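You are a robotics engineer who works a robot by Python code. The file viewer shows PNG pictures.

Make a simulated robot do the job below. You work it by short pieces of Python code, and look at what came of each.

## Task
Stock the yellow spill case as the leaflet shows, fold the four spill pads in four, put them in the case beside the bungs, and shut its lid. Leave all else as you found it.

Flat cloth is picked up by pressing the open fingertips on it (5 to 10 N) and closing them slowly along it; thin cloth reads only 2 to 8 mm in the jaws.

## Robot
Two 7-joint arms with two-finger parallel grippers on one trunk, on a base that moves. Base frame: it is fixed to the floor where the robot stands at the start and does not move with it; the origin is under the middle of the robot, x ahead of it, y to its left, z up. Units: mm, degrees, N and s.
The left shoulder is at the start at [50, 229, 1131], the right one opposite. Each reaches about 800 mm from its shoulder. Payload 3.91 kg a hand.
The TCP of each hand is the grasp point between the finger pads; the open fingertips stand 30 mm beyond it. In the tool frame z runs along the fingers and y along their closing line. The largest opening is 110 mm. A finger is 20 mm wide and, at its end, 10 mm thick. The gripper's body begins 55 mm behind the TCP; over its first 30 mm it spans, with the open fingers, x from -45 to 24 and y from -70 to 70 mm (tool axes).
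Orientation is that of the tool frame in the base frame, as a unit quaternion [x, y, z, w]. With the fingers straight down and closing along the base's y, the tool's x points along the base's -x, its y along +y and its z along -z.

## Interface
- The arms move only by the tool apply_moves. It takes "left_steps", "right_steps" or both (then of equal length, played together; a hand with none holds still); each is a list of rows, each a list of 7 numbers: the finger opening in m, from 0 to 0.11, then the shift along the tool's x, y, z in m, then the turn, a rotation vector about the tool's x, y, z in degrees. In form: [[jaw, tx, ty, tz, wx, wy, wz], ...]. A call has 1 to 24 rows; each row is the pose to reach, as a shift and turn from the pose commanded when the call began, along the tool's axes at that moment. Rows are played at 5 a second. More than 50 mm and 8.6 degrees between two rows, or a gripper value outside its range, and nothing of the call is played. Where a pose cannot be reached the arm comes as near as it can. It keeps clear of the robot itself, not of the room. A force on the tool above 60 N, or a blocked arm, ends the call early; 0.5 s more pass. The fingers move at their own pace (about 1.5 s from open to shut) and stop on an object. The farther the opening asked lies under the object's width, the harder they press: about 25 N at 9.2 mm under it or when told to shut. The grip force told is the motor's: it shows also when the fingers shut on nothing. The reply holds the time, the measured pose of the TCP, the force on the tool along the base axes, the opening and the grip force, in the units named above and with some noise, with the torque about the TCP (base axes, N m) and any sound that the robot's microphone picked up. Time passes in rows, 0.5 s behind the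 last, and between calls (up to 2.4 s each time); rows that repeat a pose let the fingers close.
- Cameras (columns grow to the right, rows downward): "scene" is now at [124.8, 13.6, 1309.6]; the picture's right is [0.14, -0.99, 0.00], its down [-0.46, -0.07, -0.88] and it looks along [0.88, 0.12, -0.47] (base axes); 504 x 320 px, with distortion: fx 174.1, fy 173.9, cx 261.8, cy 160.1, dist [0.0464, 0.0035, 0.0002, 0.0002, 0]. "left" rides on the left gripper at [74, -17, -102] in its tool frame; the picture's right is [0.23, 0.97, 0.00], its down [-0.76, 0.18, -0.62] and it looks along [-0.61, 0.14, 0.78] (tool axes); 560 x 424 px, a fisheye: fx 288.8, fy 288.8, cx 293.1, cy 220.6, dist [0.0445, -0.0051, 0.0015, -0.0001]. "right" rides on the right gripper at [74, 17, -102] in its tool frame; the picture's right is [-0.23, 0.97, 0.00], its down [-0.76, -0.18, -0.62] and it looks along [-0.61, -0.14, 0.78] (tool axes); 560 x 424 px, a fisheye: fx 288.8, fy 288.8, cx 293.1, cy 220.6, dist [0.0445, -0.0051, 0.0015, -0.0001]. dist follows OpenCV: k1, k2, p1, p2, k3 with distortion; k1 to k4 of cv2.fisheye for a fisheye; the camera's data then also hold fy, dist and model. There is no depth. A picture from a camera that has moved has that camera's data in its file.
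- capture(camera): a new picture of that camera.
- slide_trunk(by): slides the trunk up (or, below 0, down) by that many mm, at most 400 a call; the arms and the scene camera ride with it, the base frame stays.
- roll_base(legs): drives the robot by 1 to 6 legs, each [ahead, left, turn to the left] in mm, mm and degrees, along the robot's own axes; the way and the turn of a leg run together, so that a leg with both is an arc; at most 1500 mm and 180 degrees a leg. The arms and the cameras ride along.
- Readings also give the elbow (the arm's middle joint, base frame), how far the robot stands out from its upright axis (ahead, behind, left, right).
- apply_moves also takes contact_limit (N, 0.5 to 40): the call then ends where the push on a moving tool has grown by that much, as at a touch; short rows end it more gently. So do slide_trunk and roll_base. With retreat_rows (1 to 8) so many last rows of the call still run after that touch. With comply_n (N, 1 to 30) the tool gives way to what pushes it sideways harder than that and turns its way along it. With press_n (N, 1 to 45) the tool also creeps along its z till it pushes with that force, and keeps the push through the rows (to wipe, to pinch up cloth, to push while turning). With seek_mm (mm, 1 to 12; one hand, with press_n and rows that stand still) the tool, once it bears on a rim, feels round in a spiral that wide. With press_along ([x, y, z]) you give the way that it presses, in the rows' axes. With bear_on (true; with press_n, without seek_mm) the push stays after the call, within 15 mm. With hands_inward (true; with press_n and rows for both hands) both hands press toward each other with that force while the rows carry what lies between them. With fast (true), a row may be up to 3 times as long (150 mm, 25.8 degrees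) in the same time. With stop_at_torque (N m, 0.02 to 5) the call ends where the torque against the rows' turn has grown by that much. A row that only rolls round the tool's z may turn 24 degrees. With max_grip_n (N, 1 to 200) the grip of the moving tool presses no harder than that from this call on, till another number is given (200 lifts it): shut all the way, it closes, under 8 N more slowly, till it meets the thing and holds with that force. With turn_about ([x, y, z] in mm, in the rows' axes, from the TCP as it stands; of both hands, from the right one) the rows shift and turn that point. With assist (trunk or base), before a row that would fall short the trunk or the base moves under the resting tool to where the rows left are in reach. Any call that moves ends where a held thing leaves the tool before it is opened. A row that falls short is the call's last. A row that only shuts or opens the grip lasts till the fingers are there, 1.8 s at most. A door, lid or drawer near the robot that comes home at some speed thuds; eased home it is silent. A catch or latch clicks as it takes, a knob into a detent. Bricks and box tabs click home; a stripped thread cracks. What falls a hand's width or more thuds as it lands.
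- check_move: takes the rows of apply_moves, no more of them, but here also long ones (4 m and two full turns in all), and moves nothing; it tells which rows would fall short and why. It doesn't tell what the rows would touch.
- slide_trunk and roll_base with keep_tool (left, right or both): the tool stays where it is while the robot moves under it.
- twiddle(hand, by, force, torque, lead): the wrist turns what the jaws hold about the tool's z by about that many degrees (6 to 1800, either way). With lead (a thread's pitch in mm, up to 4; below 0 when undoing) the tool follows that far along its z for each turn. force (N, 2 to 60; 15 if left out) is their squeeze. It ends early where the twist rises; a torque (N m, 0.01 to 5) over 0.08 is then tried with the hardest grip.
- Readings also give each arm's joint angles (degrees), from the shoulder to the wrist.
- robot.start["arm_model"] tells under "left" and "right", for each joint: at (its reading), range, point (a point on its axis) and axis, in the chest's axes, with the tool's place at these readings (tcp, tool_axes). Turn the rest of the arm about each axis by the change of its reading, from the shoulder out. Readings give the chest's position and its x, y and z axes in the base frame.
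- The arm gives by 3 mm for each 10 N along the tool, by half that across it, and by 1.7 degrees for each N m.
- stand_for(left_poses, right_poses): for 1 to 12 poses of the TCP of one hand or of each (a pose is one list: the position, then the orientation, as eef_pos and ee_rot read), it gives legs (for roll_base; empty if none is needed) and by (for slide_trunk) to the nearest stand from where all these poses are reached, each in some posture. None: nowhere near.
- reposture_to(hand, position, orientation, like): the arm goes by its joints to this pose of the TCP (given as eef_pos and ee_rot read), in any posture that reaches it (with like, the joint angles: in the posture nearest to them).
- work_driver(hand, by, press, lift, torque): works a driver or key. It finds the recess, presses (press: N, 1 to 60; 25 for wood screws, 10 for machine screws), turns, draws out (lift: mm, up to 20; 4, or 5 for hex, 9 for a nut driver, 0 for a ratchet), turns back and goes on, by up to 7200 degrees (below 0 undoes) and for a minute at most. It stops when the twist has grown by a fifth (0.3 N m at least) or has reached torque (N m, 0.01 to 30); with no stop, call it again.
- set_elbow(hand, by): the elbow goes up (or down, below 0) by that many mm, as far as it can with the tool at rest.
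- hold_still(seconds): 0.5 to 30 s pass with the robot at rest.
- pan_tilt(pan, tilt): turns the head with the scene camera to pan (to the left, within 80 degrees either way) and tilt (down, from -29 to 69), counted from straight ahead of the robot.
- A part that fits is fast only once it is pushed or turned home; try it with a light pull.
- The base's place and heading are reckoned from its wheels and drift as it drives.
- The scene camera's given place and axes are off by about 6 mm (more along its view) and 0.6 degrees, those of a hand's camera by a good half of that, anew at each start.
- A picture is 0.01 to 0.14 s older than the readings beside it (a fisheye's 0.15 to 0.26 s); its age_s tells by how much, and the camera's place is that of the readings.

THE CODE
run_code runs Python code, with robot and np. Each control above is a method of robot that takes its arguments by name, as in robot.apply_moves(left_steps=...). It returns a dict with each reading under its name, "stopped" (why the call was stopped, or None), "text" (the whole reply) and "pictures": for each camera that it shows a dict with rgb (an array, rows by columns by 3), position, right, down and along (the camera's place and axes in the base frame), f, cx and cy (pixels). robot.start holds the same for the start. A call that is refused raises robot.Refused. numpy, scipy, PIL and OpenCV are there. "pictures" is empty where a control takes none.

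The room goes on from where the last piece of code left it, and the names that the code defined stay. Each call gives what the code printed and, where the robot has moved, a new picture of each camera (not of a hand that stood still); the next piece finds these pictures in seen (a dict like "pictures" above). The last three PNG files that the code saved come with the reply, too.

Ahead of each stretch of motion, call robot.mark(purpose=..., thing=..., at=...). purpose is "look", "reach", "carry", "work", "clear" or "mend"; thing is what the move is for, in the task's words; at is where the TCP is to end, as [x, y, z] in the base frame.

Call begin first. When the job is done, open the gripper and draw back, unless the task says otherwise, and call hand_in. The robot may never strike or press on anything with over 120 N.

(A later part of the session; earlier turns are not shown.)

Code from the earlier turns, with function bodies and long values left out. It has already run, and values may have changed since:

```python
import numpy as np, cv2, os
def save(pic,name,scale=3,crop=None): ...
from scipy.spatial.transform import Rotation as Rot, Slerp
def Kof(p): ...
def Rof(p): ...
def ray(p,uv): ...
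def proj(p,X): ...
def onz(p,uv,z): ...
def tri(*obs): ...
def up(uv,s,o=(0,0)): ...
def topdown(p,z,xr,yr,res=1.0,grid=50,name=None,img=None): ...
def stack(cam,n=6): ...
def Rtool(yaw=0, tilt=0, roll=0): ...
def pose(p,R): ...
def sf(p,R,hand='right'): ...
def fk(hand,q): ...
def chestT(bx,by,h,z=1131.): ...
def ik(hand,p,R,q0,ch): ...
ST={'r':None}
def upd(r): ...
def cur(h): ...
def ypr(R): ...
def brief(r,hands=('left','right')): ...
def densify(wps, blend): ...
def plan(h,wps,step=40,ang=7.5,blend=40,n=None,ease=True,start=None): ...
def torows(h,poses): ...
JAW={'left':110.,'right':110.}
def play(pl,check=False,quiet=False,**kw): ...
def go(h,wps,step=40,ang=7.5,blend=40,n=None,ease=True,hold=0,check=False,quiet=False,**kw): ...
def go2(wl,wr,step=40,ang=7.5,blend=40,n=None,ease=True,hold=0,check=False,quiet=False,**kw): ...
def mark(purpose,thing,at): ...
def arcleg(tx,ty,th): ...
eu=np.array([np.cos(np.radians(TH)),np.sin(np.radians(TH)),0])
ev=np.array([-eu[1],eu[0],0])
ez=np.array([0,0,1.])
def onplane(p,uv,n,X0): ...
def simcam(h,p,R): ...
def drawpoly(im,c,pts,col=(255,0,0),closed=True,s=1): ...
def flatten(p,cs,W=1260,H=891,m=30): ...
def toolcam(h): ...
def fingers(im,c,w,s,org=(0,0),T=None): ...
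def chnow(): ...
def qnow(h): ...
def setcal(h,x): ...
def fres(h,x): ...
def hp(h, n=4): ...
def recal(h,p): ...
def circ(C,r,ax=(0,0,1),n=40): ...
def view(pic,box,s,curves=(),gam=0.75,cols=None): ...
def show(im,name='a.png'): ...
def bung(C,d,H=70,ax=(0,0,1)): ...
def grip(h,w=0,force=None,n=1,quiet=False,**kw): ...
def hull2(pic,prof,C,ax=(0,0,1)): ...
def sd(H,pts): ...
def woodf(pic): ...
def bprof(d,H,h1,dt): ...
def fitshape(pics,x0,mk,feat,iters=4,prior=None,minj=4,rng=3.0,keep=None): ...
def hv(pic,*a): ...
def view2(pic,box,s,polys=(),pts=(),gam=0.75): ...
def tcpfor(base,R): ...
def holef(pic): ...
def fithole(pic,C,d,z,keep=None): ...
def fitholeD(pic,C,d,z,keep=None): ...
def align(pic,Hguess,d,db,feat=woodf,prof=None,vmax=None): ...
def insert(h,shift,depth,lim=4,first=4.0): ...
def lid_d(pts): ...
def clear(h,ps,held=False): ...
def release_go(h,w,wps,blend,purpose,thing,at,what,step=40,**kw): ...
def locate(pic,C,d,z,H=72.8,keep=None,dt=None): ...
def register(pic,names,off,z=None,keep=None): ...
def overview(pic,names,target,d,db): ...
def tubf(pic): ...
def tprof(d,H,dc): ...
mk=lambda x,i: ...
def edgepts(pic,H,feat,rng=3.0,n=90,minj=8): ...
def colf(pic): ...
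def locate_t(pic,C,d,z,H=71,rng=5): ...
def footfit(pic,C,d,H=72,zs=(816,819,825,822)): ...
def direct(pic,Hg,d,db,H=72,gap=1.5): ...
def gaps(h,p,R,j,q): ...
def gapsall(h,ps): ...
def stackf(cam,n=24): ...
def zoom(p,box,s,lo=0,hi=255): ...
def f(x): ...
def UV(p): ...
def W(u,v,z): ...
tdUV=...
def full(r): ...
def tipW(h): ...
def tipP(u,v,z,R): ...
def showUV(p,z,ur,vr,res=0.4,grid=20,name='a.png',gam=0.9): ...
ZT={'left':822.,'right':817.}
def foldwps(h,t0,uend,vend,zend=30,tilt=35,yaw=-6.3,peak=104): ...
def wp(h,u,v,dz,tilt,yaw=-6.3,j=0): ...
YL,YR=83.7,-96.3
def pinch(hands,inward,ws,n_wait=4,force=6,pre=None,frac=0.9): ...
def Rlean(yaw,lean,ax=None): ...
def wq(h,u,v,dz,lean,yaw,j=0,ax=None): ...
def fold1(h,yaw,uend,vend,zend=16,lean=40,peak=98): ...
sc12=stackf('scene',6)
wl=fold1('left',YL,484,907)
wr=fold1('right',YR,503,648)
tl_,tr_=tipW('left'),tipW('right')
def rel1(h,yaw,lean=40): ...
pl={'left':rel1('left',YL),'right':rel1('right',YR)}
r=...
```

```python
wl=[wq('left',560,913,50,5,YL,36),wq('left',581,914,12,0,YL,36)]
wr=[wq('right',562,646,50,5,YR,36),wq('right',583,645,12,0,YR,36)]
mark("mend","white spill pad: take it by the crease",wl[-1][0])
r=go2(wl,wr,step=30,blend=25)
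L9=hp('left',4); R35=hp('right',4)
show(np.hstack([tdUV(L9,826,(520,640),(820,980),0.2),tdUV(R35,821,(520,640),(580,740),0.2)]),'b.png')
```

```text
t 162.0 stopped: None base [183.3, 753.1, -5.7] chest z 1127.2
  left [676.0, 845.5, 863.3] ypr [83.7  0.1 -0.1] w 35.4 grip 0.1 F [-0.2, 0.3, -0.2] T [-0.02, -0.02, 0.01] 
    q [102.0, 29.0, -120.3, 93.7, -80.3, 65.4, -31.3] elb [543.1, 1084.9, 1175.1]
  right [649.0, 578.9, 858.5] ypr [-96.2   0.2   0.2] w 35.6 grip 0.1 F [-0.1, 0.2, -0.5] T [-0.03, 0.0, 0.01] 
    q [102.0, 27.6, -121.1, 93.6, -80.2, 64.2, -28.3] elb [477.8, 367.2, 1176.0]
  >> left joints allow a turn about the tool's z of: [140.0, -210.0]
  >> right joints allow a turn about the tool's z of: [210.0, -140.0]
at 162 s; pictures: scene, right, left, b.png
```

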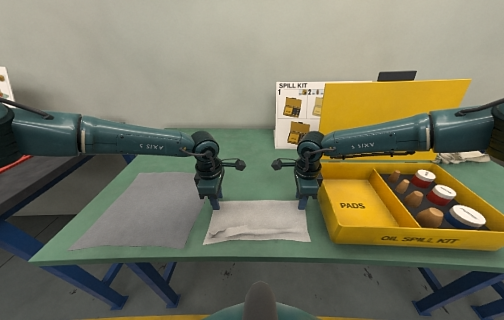

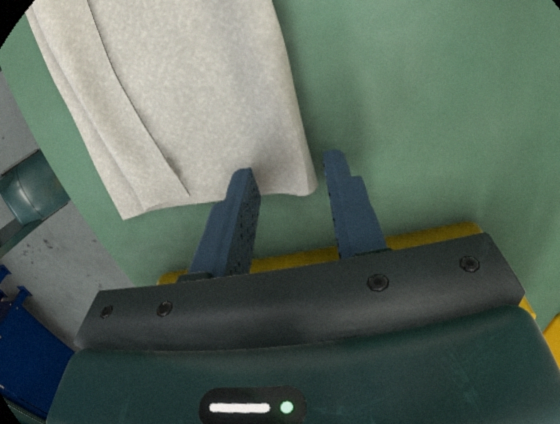

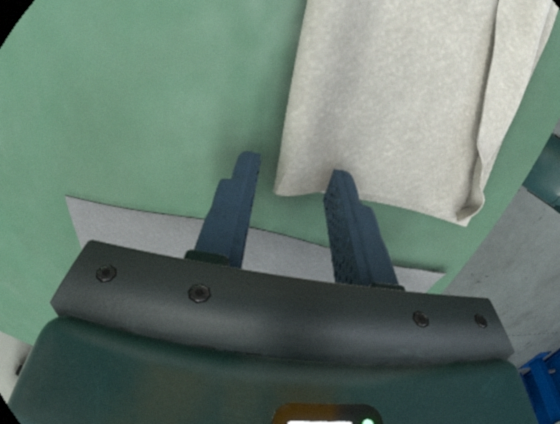

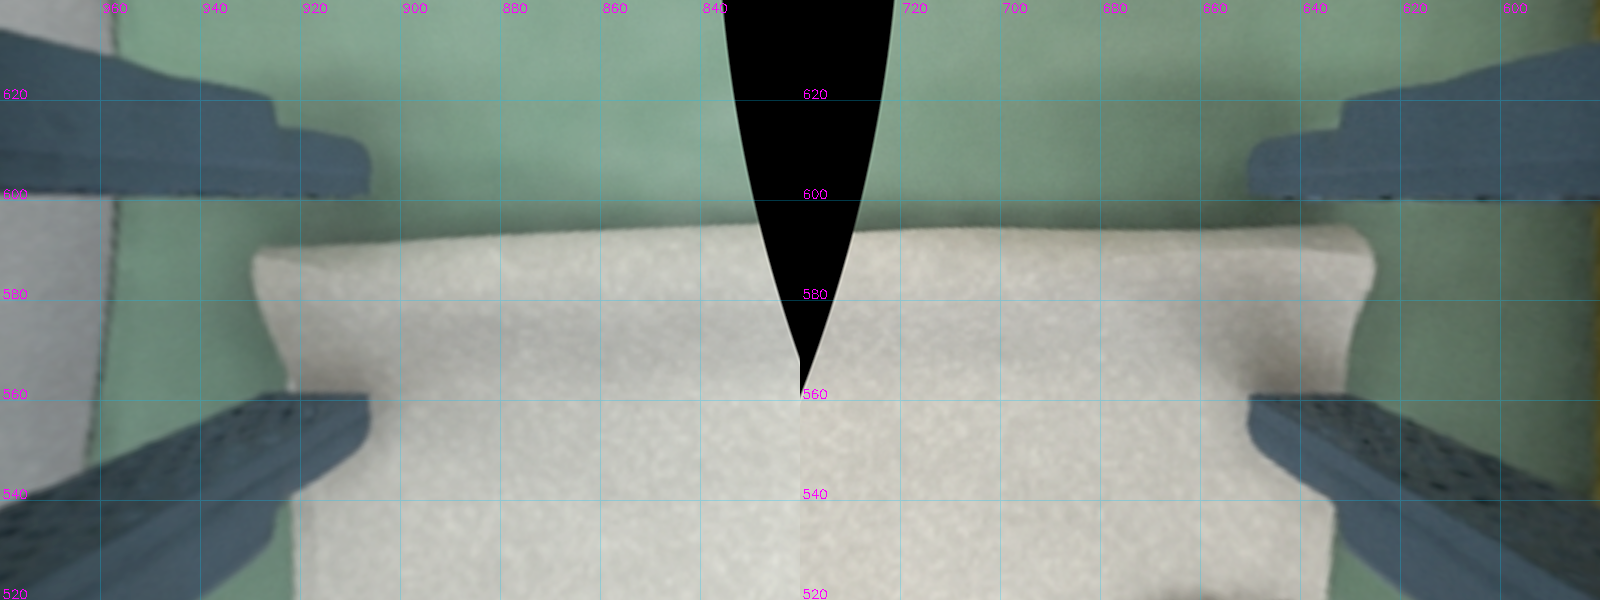

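```python
mark("work","white spill pad: pinch the crease",W(562,910,854))
r=go2([wq('left',576,910,4,0,YL,36)],[wq('right',579,646,4,0,YR,36)],n=2,ease=False,quiet=True)
r=pinch(('left','right'),{'left':-eu,'right':-eu},[32,28,24,20,16,12,8,0],n_wait=4,force=6,frac=0.8)
L9=hp('left',4); R35=hp('right',4)
show(np.hstack([view(L9,(170,20,430,260),3,gam=1),view(R35,(160,20,420,260),3,gam=1)]))
```

```text
t 165.7 stopped: None base [183.3, 753.0, -5.7] chest z 1127.2
  left [659.9, 842.9, 852.1] ypr [83.5 -0.2 -0.2] w 2.6 grip 25.0 F [0.9, -0.7, 5.3] T [-0.06, -0.01, -0.01] 
    q [101.3, 29.5, -121.0, 97.1, -82.6, 63.7, -27.9] elb [542.2, 1087.9, 1170.9]
  right [633.1, 582.0, 848.5] ypr [-96.6   0.1  -0.1] w 8.8 grip 25.0 F [1.7, 1.1, 5.7] T [0.02, 0.04, -0.01] 
    q [101.5, 28.2, -121.9, 96.9, -82.2, 63.0, -24.8] elb [476.9, 364.0, 1173.0]
  >> left joints allow a turn about the tool's z of: [140.0, -200.0]
  >> right joints allow a turn about the tool's z of: [200.0, -140.0]
at 166 s; pictures: scene, right, left, a.png
```

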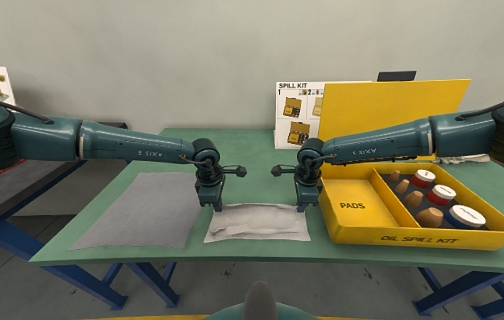

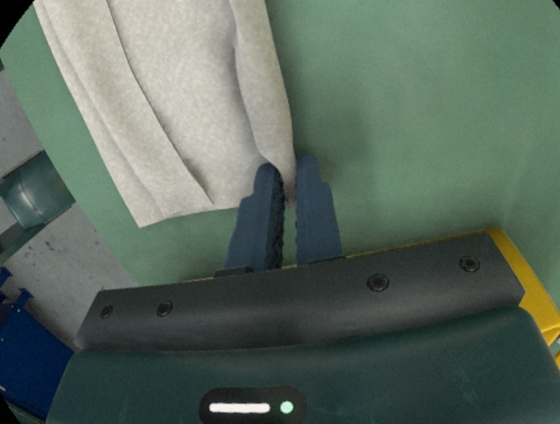

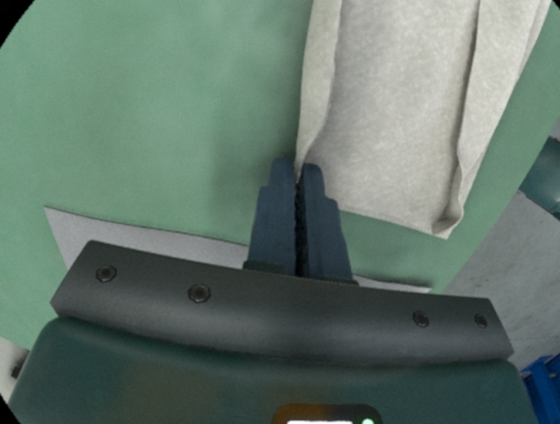

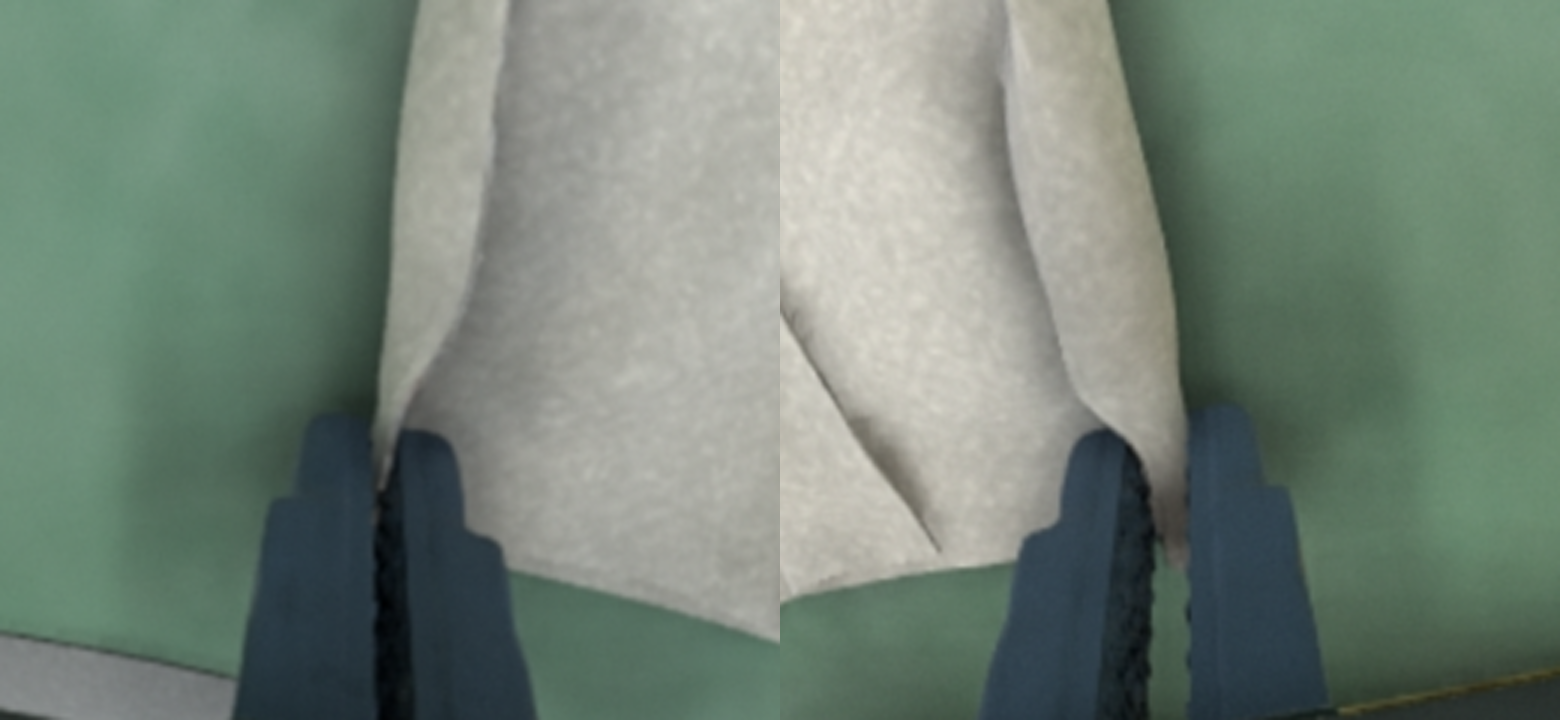

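```python
tl_,tr_=tipW('left'),tipW('right'); print(tl_,tr_)
wl=[wq('left',545,911,70,0,YL),wq('left',490,912,165,0,YL)]
wr=[wq('right',546,645,70,0,YR),wq('right',491,644,165,0,YR)]
mark("mend","white spill pad: let it hang",wl[-1][0])
r=go2(wl,wr,step=24,blend=30)
sc14=stackf('scene',6); save(sc14,'a.png',6,(150,150,370,290))
L9=hp('left',4); R35=hp('right',4)
show(np.hstack([view(L9,(170,0,430,260),3,gam=1),view(R35,(160,0,420,260),3,gam=1)]),'b.png')
```

```text
[565.1 909.2 822.1] [566.5 646.9 818.5]
t 167.8 stopped: None base [183.3, 753.0, -5.7] chest z 1126.2
  left [584.6, 854.1, 1014.2] ypr [83.7 -0.   0.2] w 2.6 grip 24.9 F [0.1, -0.7, -0.2] T [-0.05, 0.05, -0.01] 
    q [121.4, 39.0, -111.5, 115.3, -68.2, 79.6, -21.2] elb [492.0, 1136.0, 1251.1]
  right [556.7, 585.4, 1009.1] ypr [-96.2  -0.2  -0. ] w 8.4 grip 25.1 F [0.4, 1.5, -0.5] T [-0.05, 0.05, -0.01] 
    q [121.5, 37.9, -112.4, 115.9, -68.5, 78.1, -18.3] elb [417.0, 325.2, 1253.0]
  >> left joints allow a turn about the tool's z of: [150.0, -210.0]
  >> right joints allow a turn about the tool's z of: [210.0, -150.0]
at 169 s; pictures: scene, right, left, a.png, b.png
```

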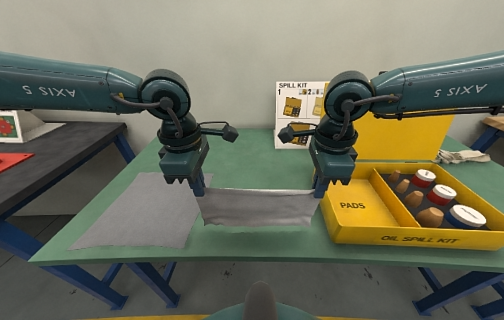

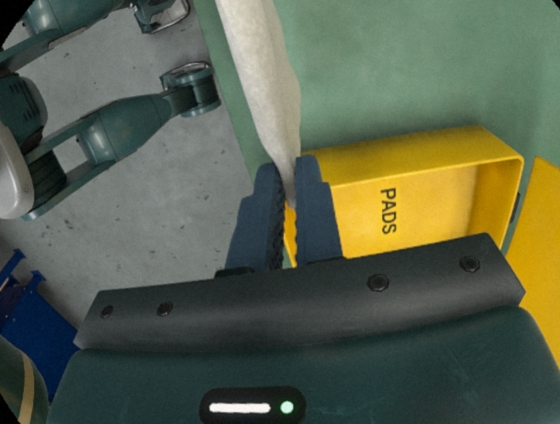

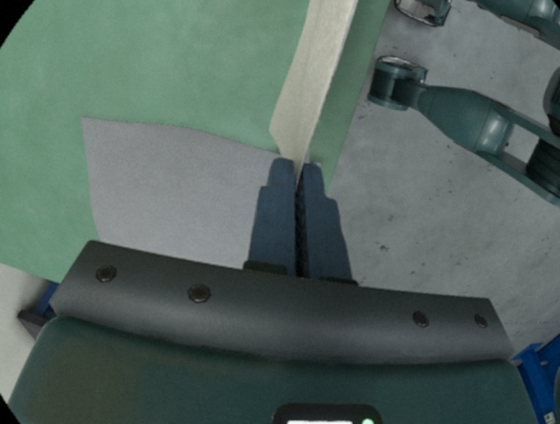

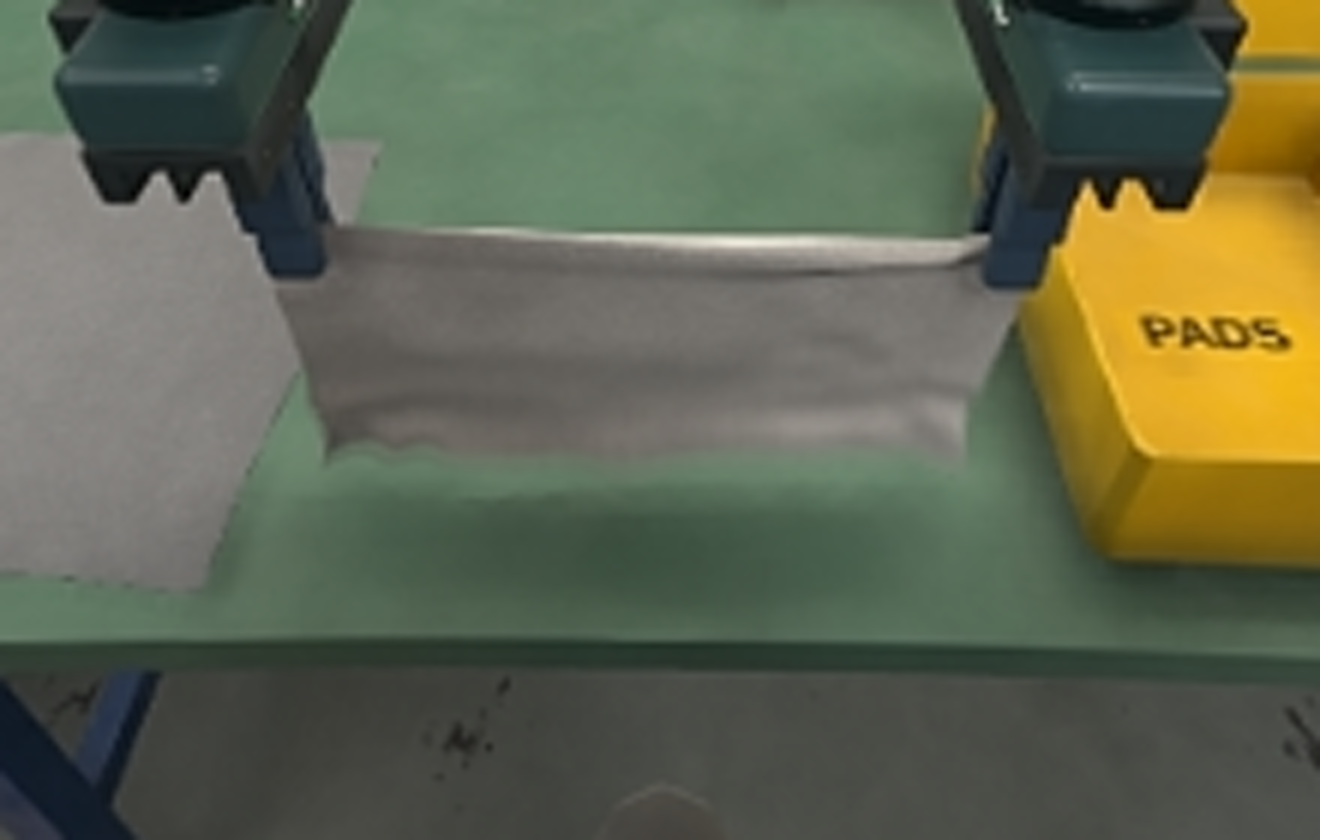

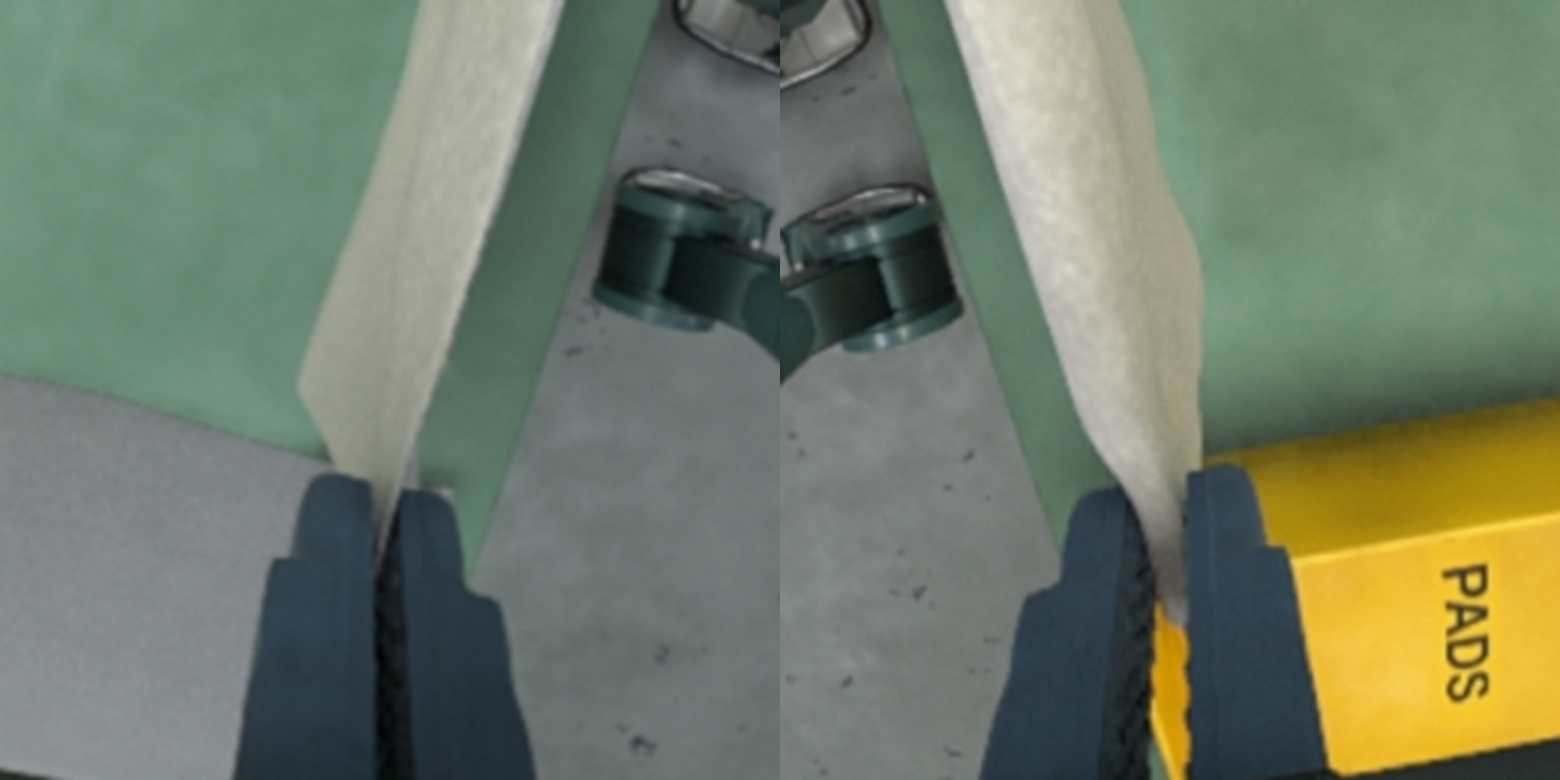

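```python
sc14=stackf('scene',8)
def frontUV(p,u,vr,zr,res=0.35,grid=20):
    zs=np.arange(zr[1],zr[0],-res); vs=np.arange(vr[1],vr[0],-res); V,Z=np.meshgrid(vs,zs)
    uv=proj(p,u*eu+V[...,None]*ev+Z[...,None]*ez).astype(np.float32); im=cv2.remap(p['rgb'],uv[...,0],uv[...,1],cv2.INTER_CUBIC); ov=im.copy()
    for x in range(int(np.ceil(zr[0]/grid)*grid),int(zr[1]),grid):
        r_=int(round((zr[1]-x)/res)); cv2.line(ov,(0,r_),(im.shape[1],r_),(0,200,255),1); [cv2.putText(i_,str(x),(2,r_-2),0,0.42,(255,0,255),1) for i_ in (im,ov)]
    for y in range(int(np.ceil(vr[0]/grid)*grid),int(vr[1]),grid):
        c_=int(round((vr[1]-y)/res)); cv2.line(ov,(c_,0),(c_,im.shape[0]),(0,200,255),1); [cv2.putText(i_,str(y),(c_+2,12),0,0.42,(255,0,255),1) for i_ in (im,ov)]
    return cv2.addWeighted(im,0.75,ov,0.25,0)
show(frontUV(sc14,493,(580,980),(800,1040)))
```

```text
at 169 s; pictures: a.png
```

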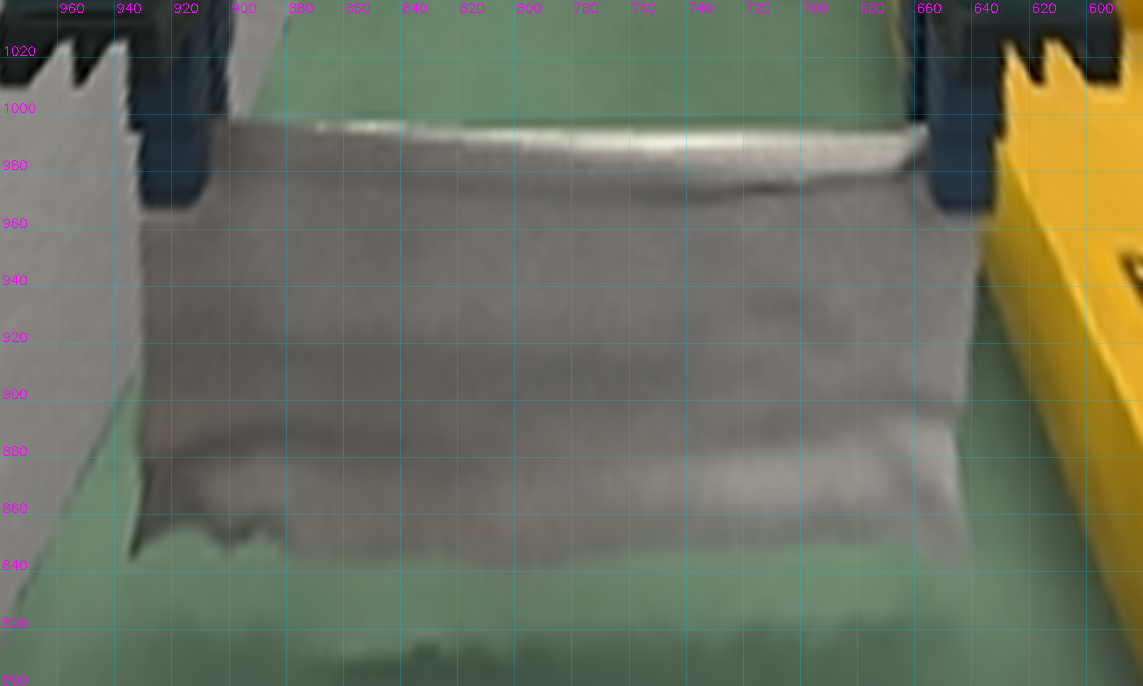

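```python
def laywps(h,yaw,u0,v,hang,lean=-25,zend=13):
    return [wq(h,u0+2,v,hang+8,0,yaw),wq(h,u0+32,v,hang-16,lean*0.2,yaw),wq(h,u0+hang+2,v,zend,lean,yaw)]
wl=laywps('left',YL,488,913,132); wr=laywps('right',YR,488,645,132)
gapsall('right',plan('right',wr,step=16,blend=15))
r=go2(wl,wr,step=16,blend=15,check=True)
def rel2(h,yaw,lean=-25,w=28):
    t=tipW(h); dz=t[2]-ZT[h]
    return [wq(h,t[0]+2,t[1],dz+3,lean,yaw,16),wq(h,t[0]+6,t[1],dz+8,lean,yaw,w),wq(h,t[0]+14,t[1],dz+22,lean*0.85,yaw,w+2),wq(h,t[0]+18,t[1],dz+42,lean*0.6,yaw,w+4),wq(h,t[0]+16,t[1],dz+62,lean*0.35,yaw,w+6)]
if 'every row' in r['text']:
    mark("work","white spill pad: lay it down folded in half",wl[-1][0])
    r=go2(wl,wr,step=16,blend=15)
    sc15=stackf('scene',6); showUV(sc15,820,(420,700),(560,980),0.35,name='a.png')
```

```text
min body/cam/arm gap [17. 96. 16.] ik 0.0 q7 -58.0 -17.0
15 rows; every row is in reach
t 172.7 stopped: None base [183.3, 753.0, -5.7] chest z 1126.9
  left [729.8, 839.7, 861.8] ypr [83.9 -0.  25. ] w 2.6 grip 25.3 F [-0.3, -0.2, 0.0] T [-0.07, -0.04, 0.04] 
    q [89.7, 10.7, -114.6, 44.5, -59.7, 94.6, -61.0] elb [566.0, 986.9, 1116.9]
  right [701.1, 573.0, 857.4] ypr [-96.    0.2 -24.7] w 8.4 grip 24.5 F [0.4, 0.8, -0.6] T [-0.01, 0.07, -0.03] 
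    q [89.6, 10.8, -114.8, 45.9, -59.3, 93.2, -58.7] elb [515.0, 452.0, 1116.0]
  >> left joints allow a turn about the tool's z of: [110.0, -240.0]
  >> right joints allow a turn about the tool's z of: [240.0, -110.0]
at 173 s; pictures: scene, right, left, a.png
```

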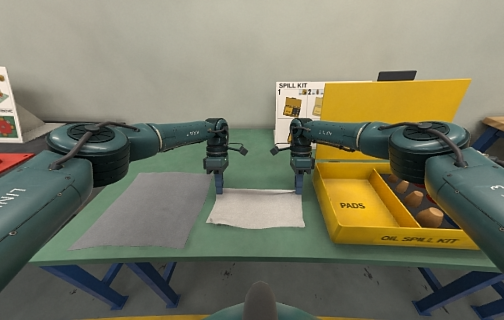

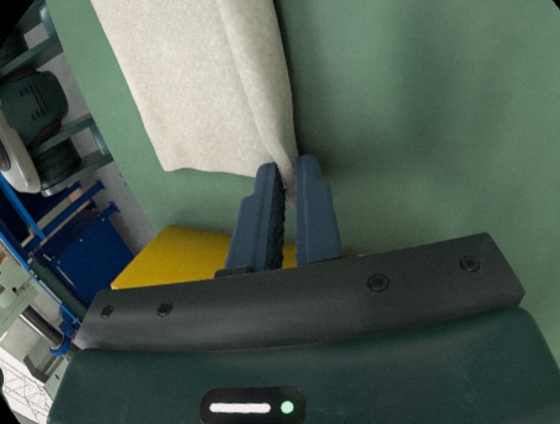

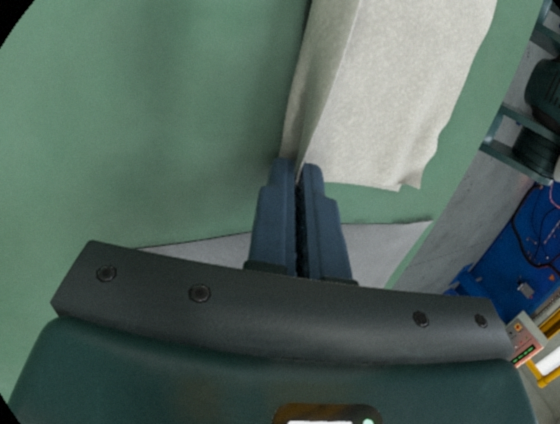

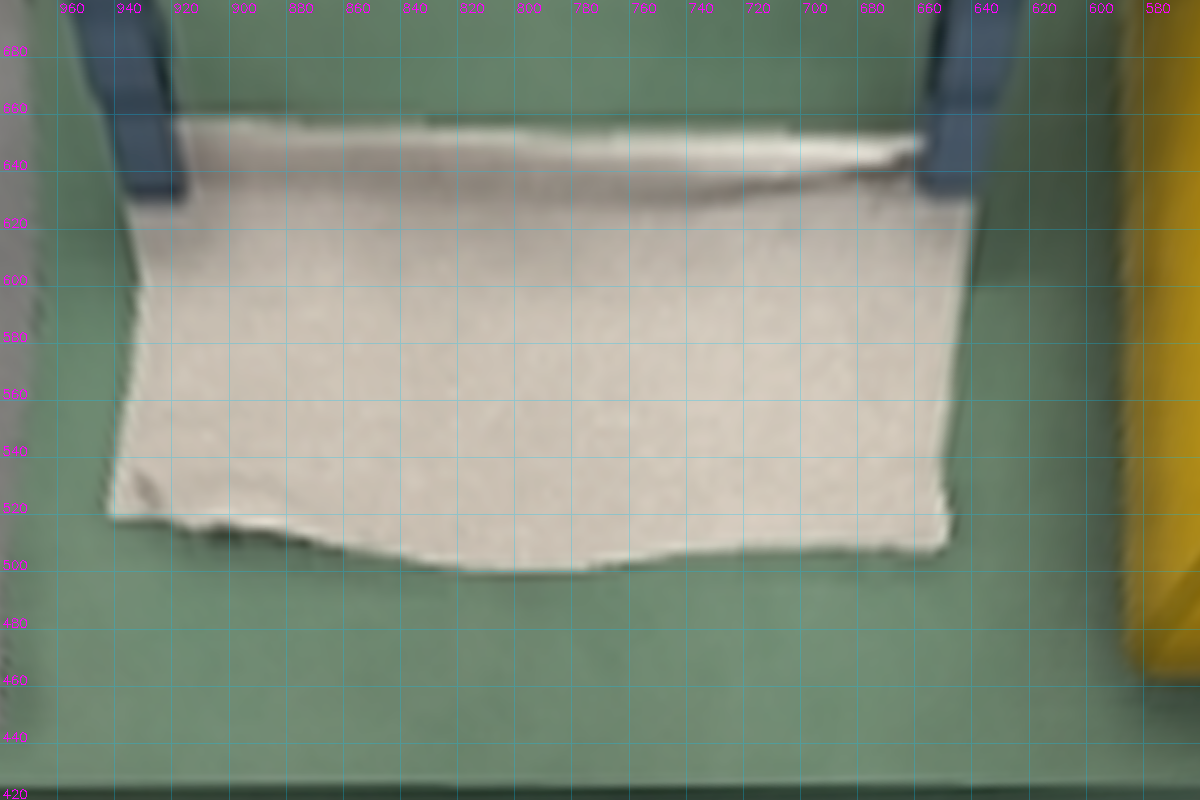

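```python
YF=-6.3
pl={'left':rel2('left',YL)[:4],'right':rel2('right',YR)[:4]}
mark("clear","white spill pad",pl['left'][-1][0])
r=play(pl,quiet=True)
wl=[wq('left',625,960,100,-5,YL,40),wq('left',600,1040,130,0,YL,44)]
wr=[wq('right',625,680,75,-8,YR+20,38),wq('right',580,770,70,0,YF-15,44),wq('right',574,788,42,0,YF,46)]
r=go2(wl,wr,step=35,ang=8,blend=30,check=True)
if 'every row' in r['text']:
    mark("reach","white spill pad, middle of the strip",W(574,788,850))
    r=go2(wl,wr,step=35,ang=8,blend=30)
    sc15=stackf('scene',6); showUV(sc15,820,(420,700),(560,980),0.35,name='a.png')
    R36=hp('right',6); showUV(R36,820,(470,700),(600,980),0.28,name='b.png')
```

```text
13 rows; every row is in reach
t 177.2 stopped: None base [183.3, 753.0, -5.7] chest z 1126.7
  left [708.2, 969.3, 981.6] ypr [83.7  0.1  0.1] w 43.1 grip 0.0 F [-0.2, 0.1, -0.1] T [0.02, 0.0, 0.02] 
    q [114.4, 46.1, -117.1, 91.3, -73.3, 81.2, -51.0] elb [485.8, 1167.0, 1211.8]
  right [654.8, 720.7, 889.0] ypr [-6.2  0.2 -0.2] w 45.1 grip 0.1 F [-0.2, 0.3, -0.4] T [-0.04, -0.02, 0.02] 
    q [98.0, 7.9, -109.7, 81.7, -79.3, 73.1, -108.4] elb [515.8, 468.1, 1163.0]
  >> left joints allow a turn about the tool's z of: [120.0, -230.0]
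  >> right joints allow a turn about the tool's z of: [300.0, -60.0]
at 177 s; pictures: scene, right, left, a.png, b.png
```

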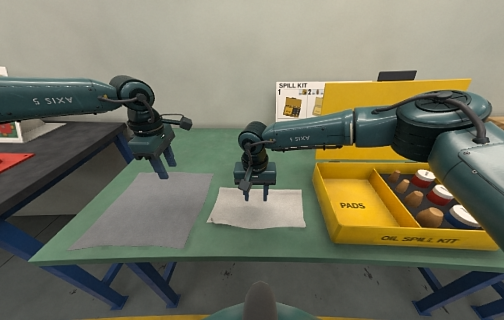

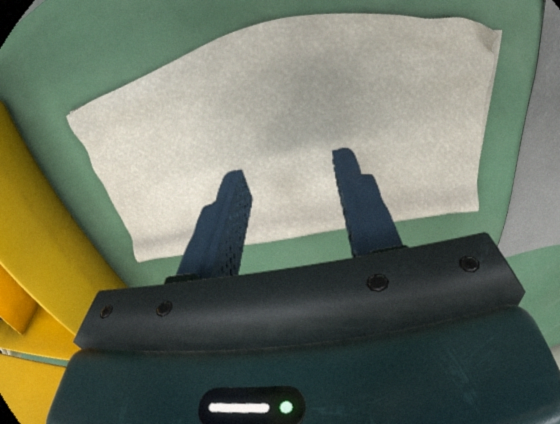

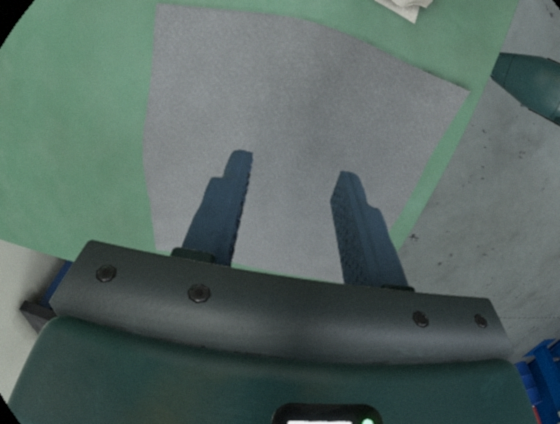

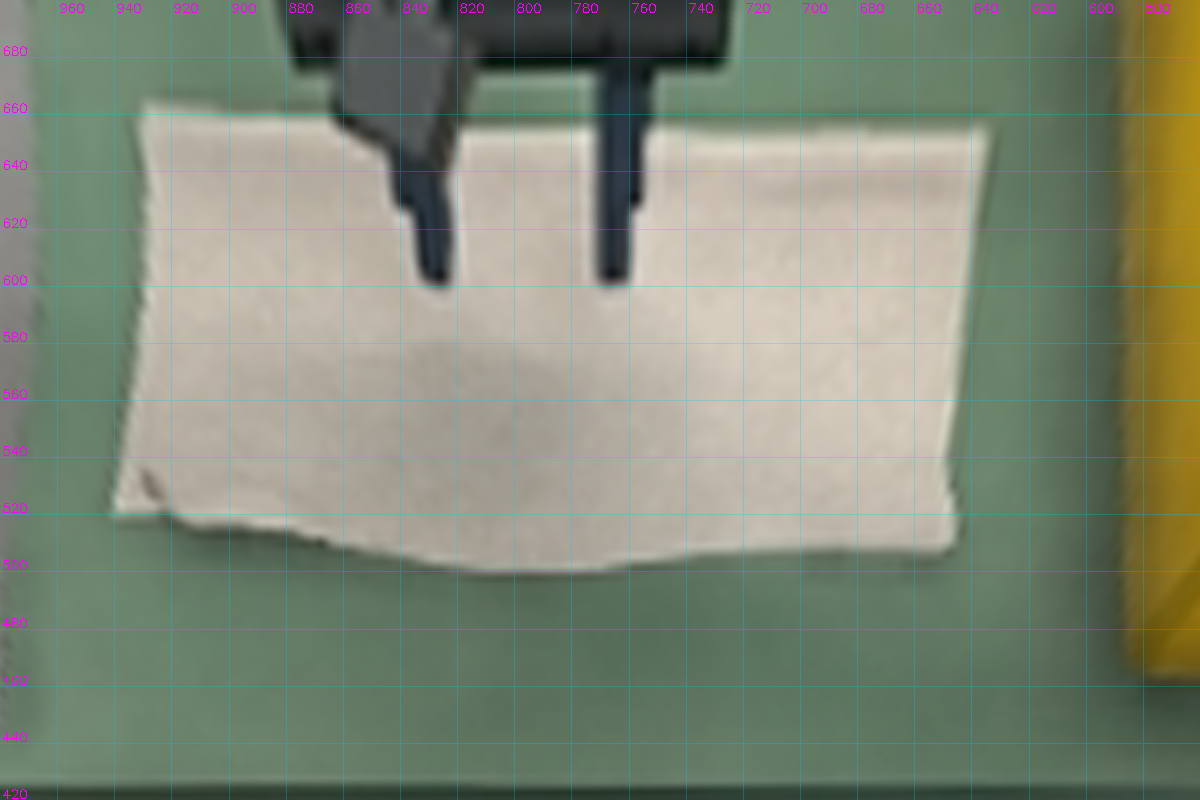

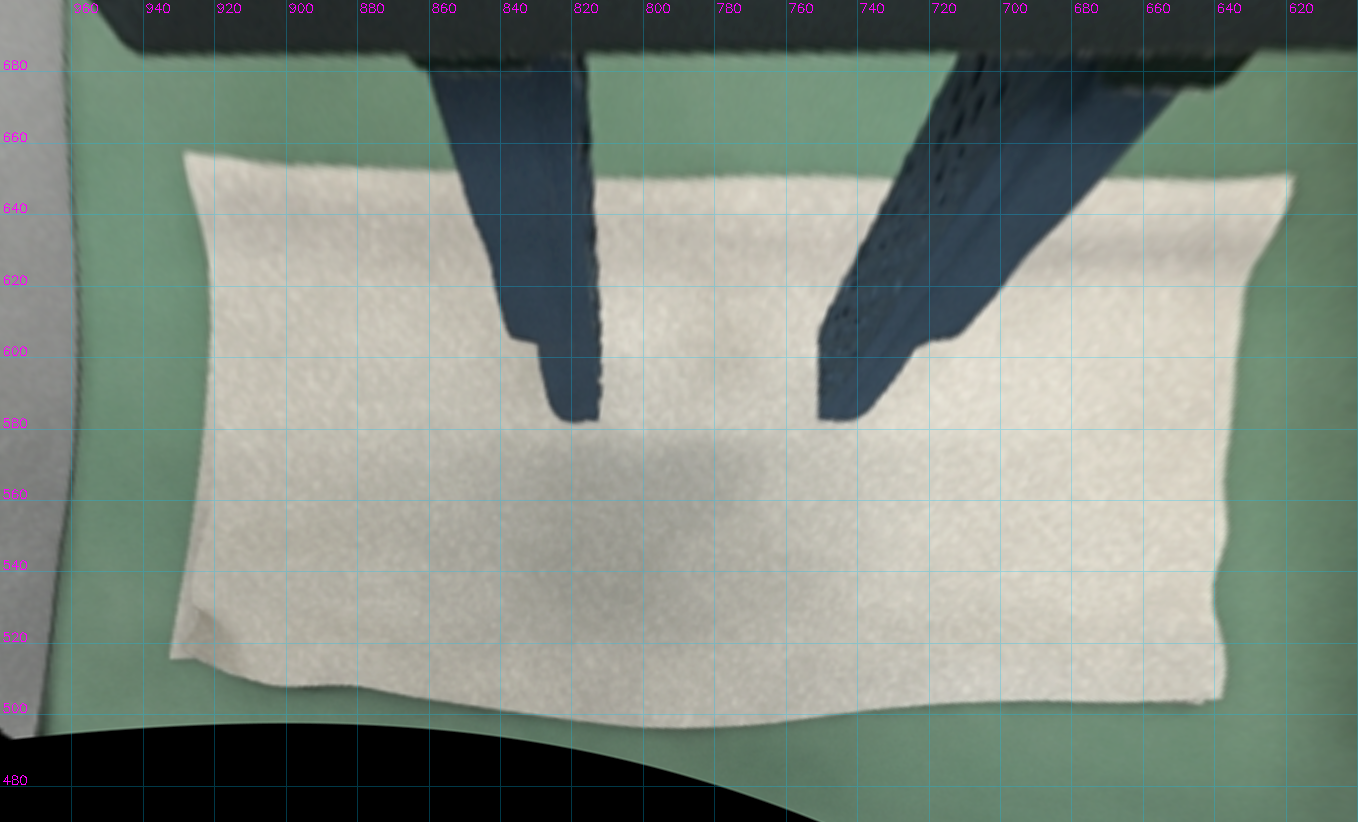

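```python
S=stack('scene',8); L=hp('left',6); Rr=hp('right',6)
save(S,'s.png',3); save(L,'l.png',2); save(Rr,'r.png',2)
print(tipW('left'),tipW('right'),JAW)
print(ST['r']['robot x, y, heading'])
```

```text
[ 599.3 1040.2  951.6] [573.3 787.1 859. ] {'left': 44.0, 'right': 46.0}
[183.3, 753.0, -5.7]
at 177 s; pictures: s.png, l.png, r.png
```

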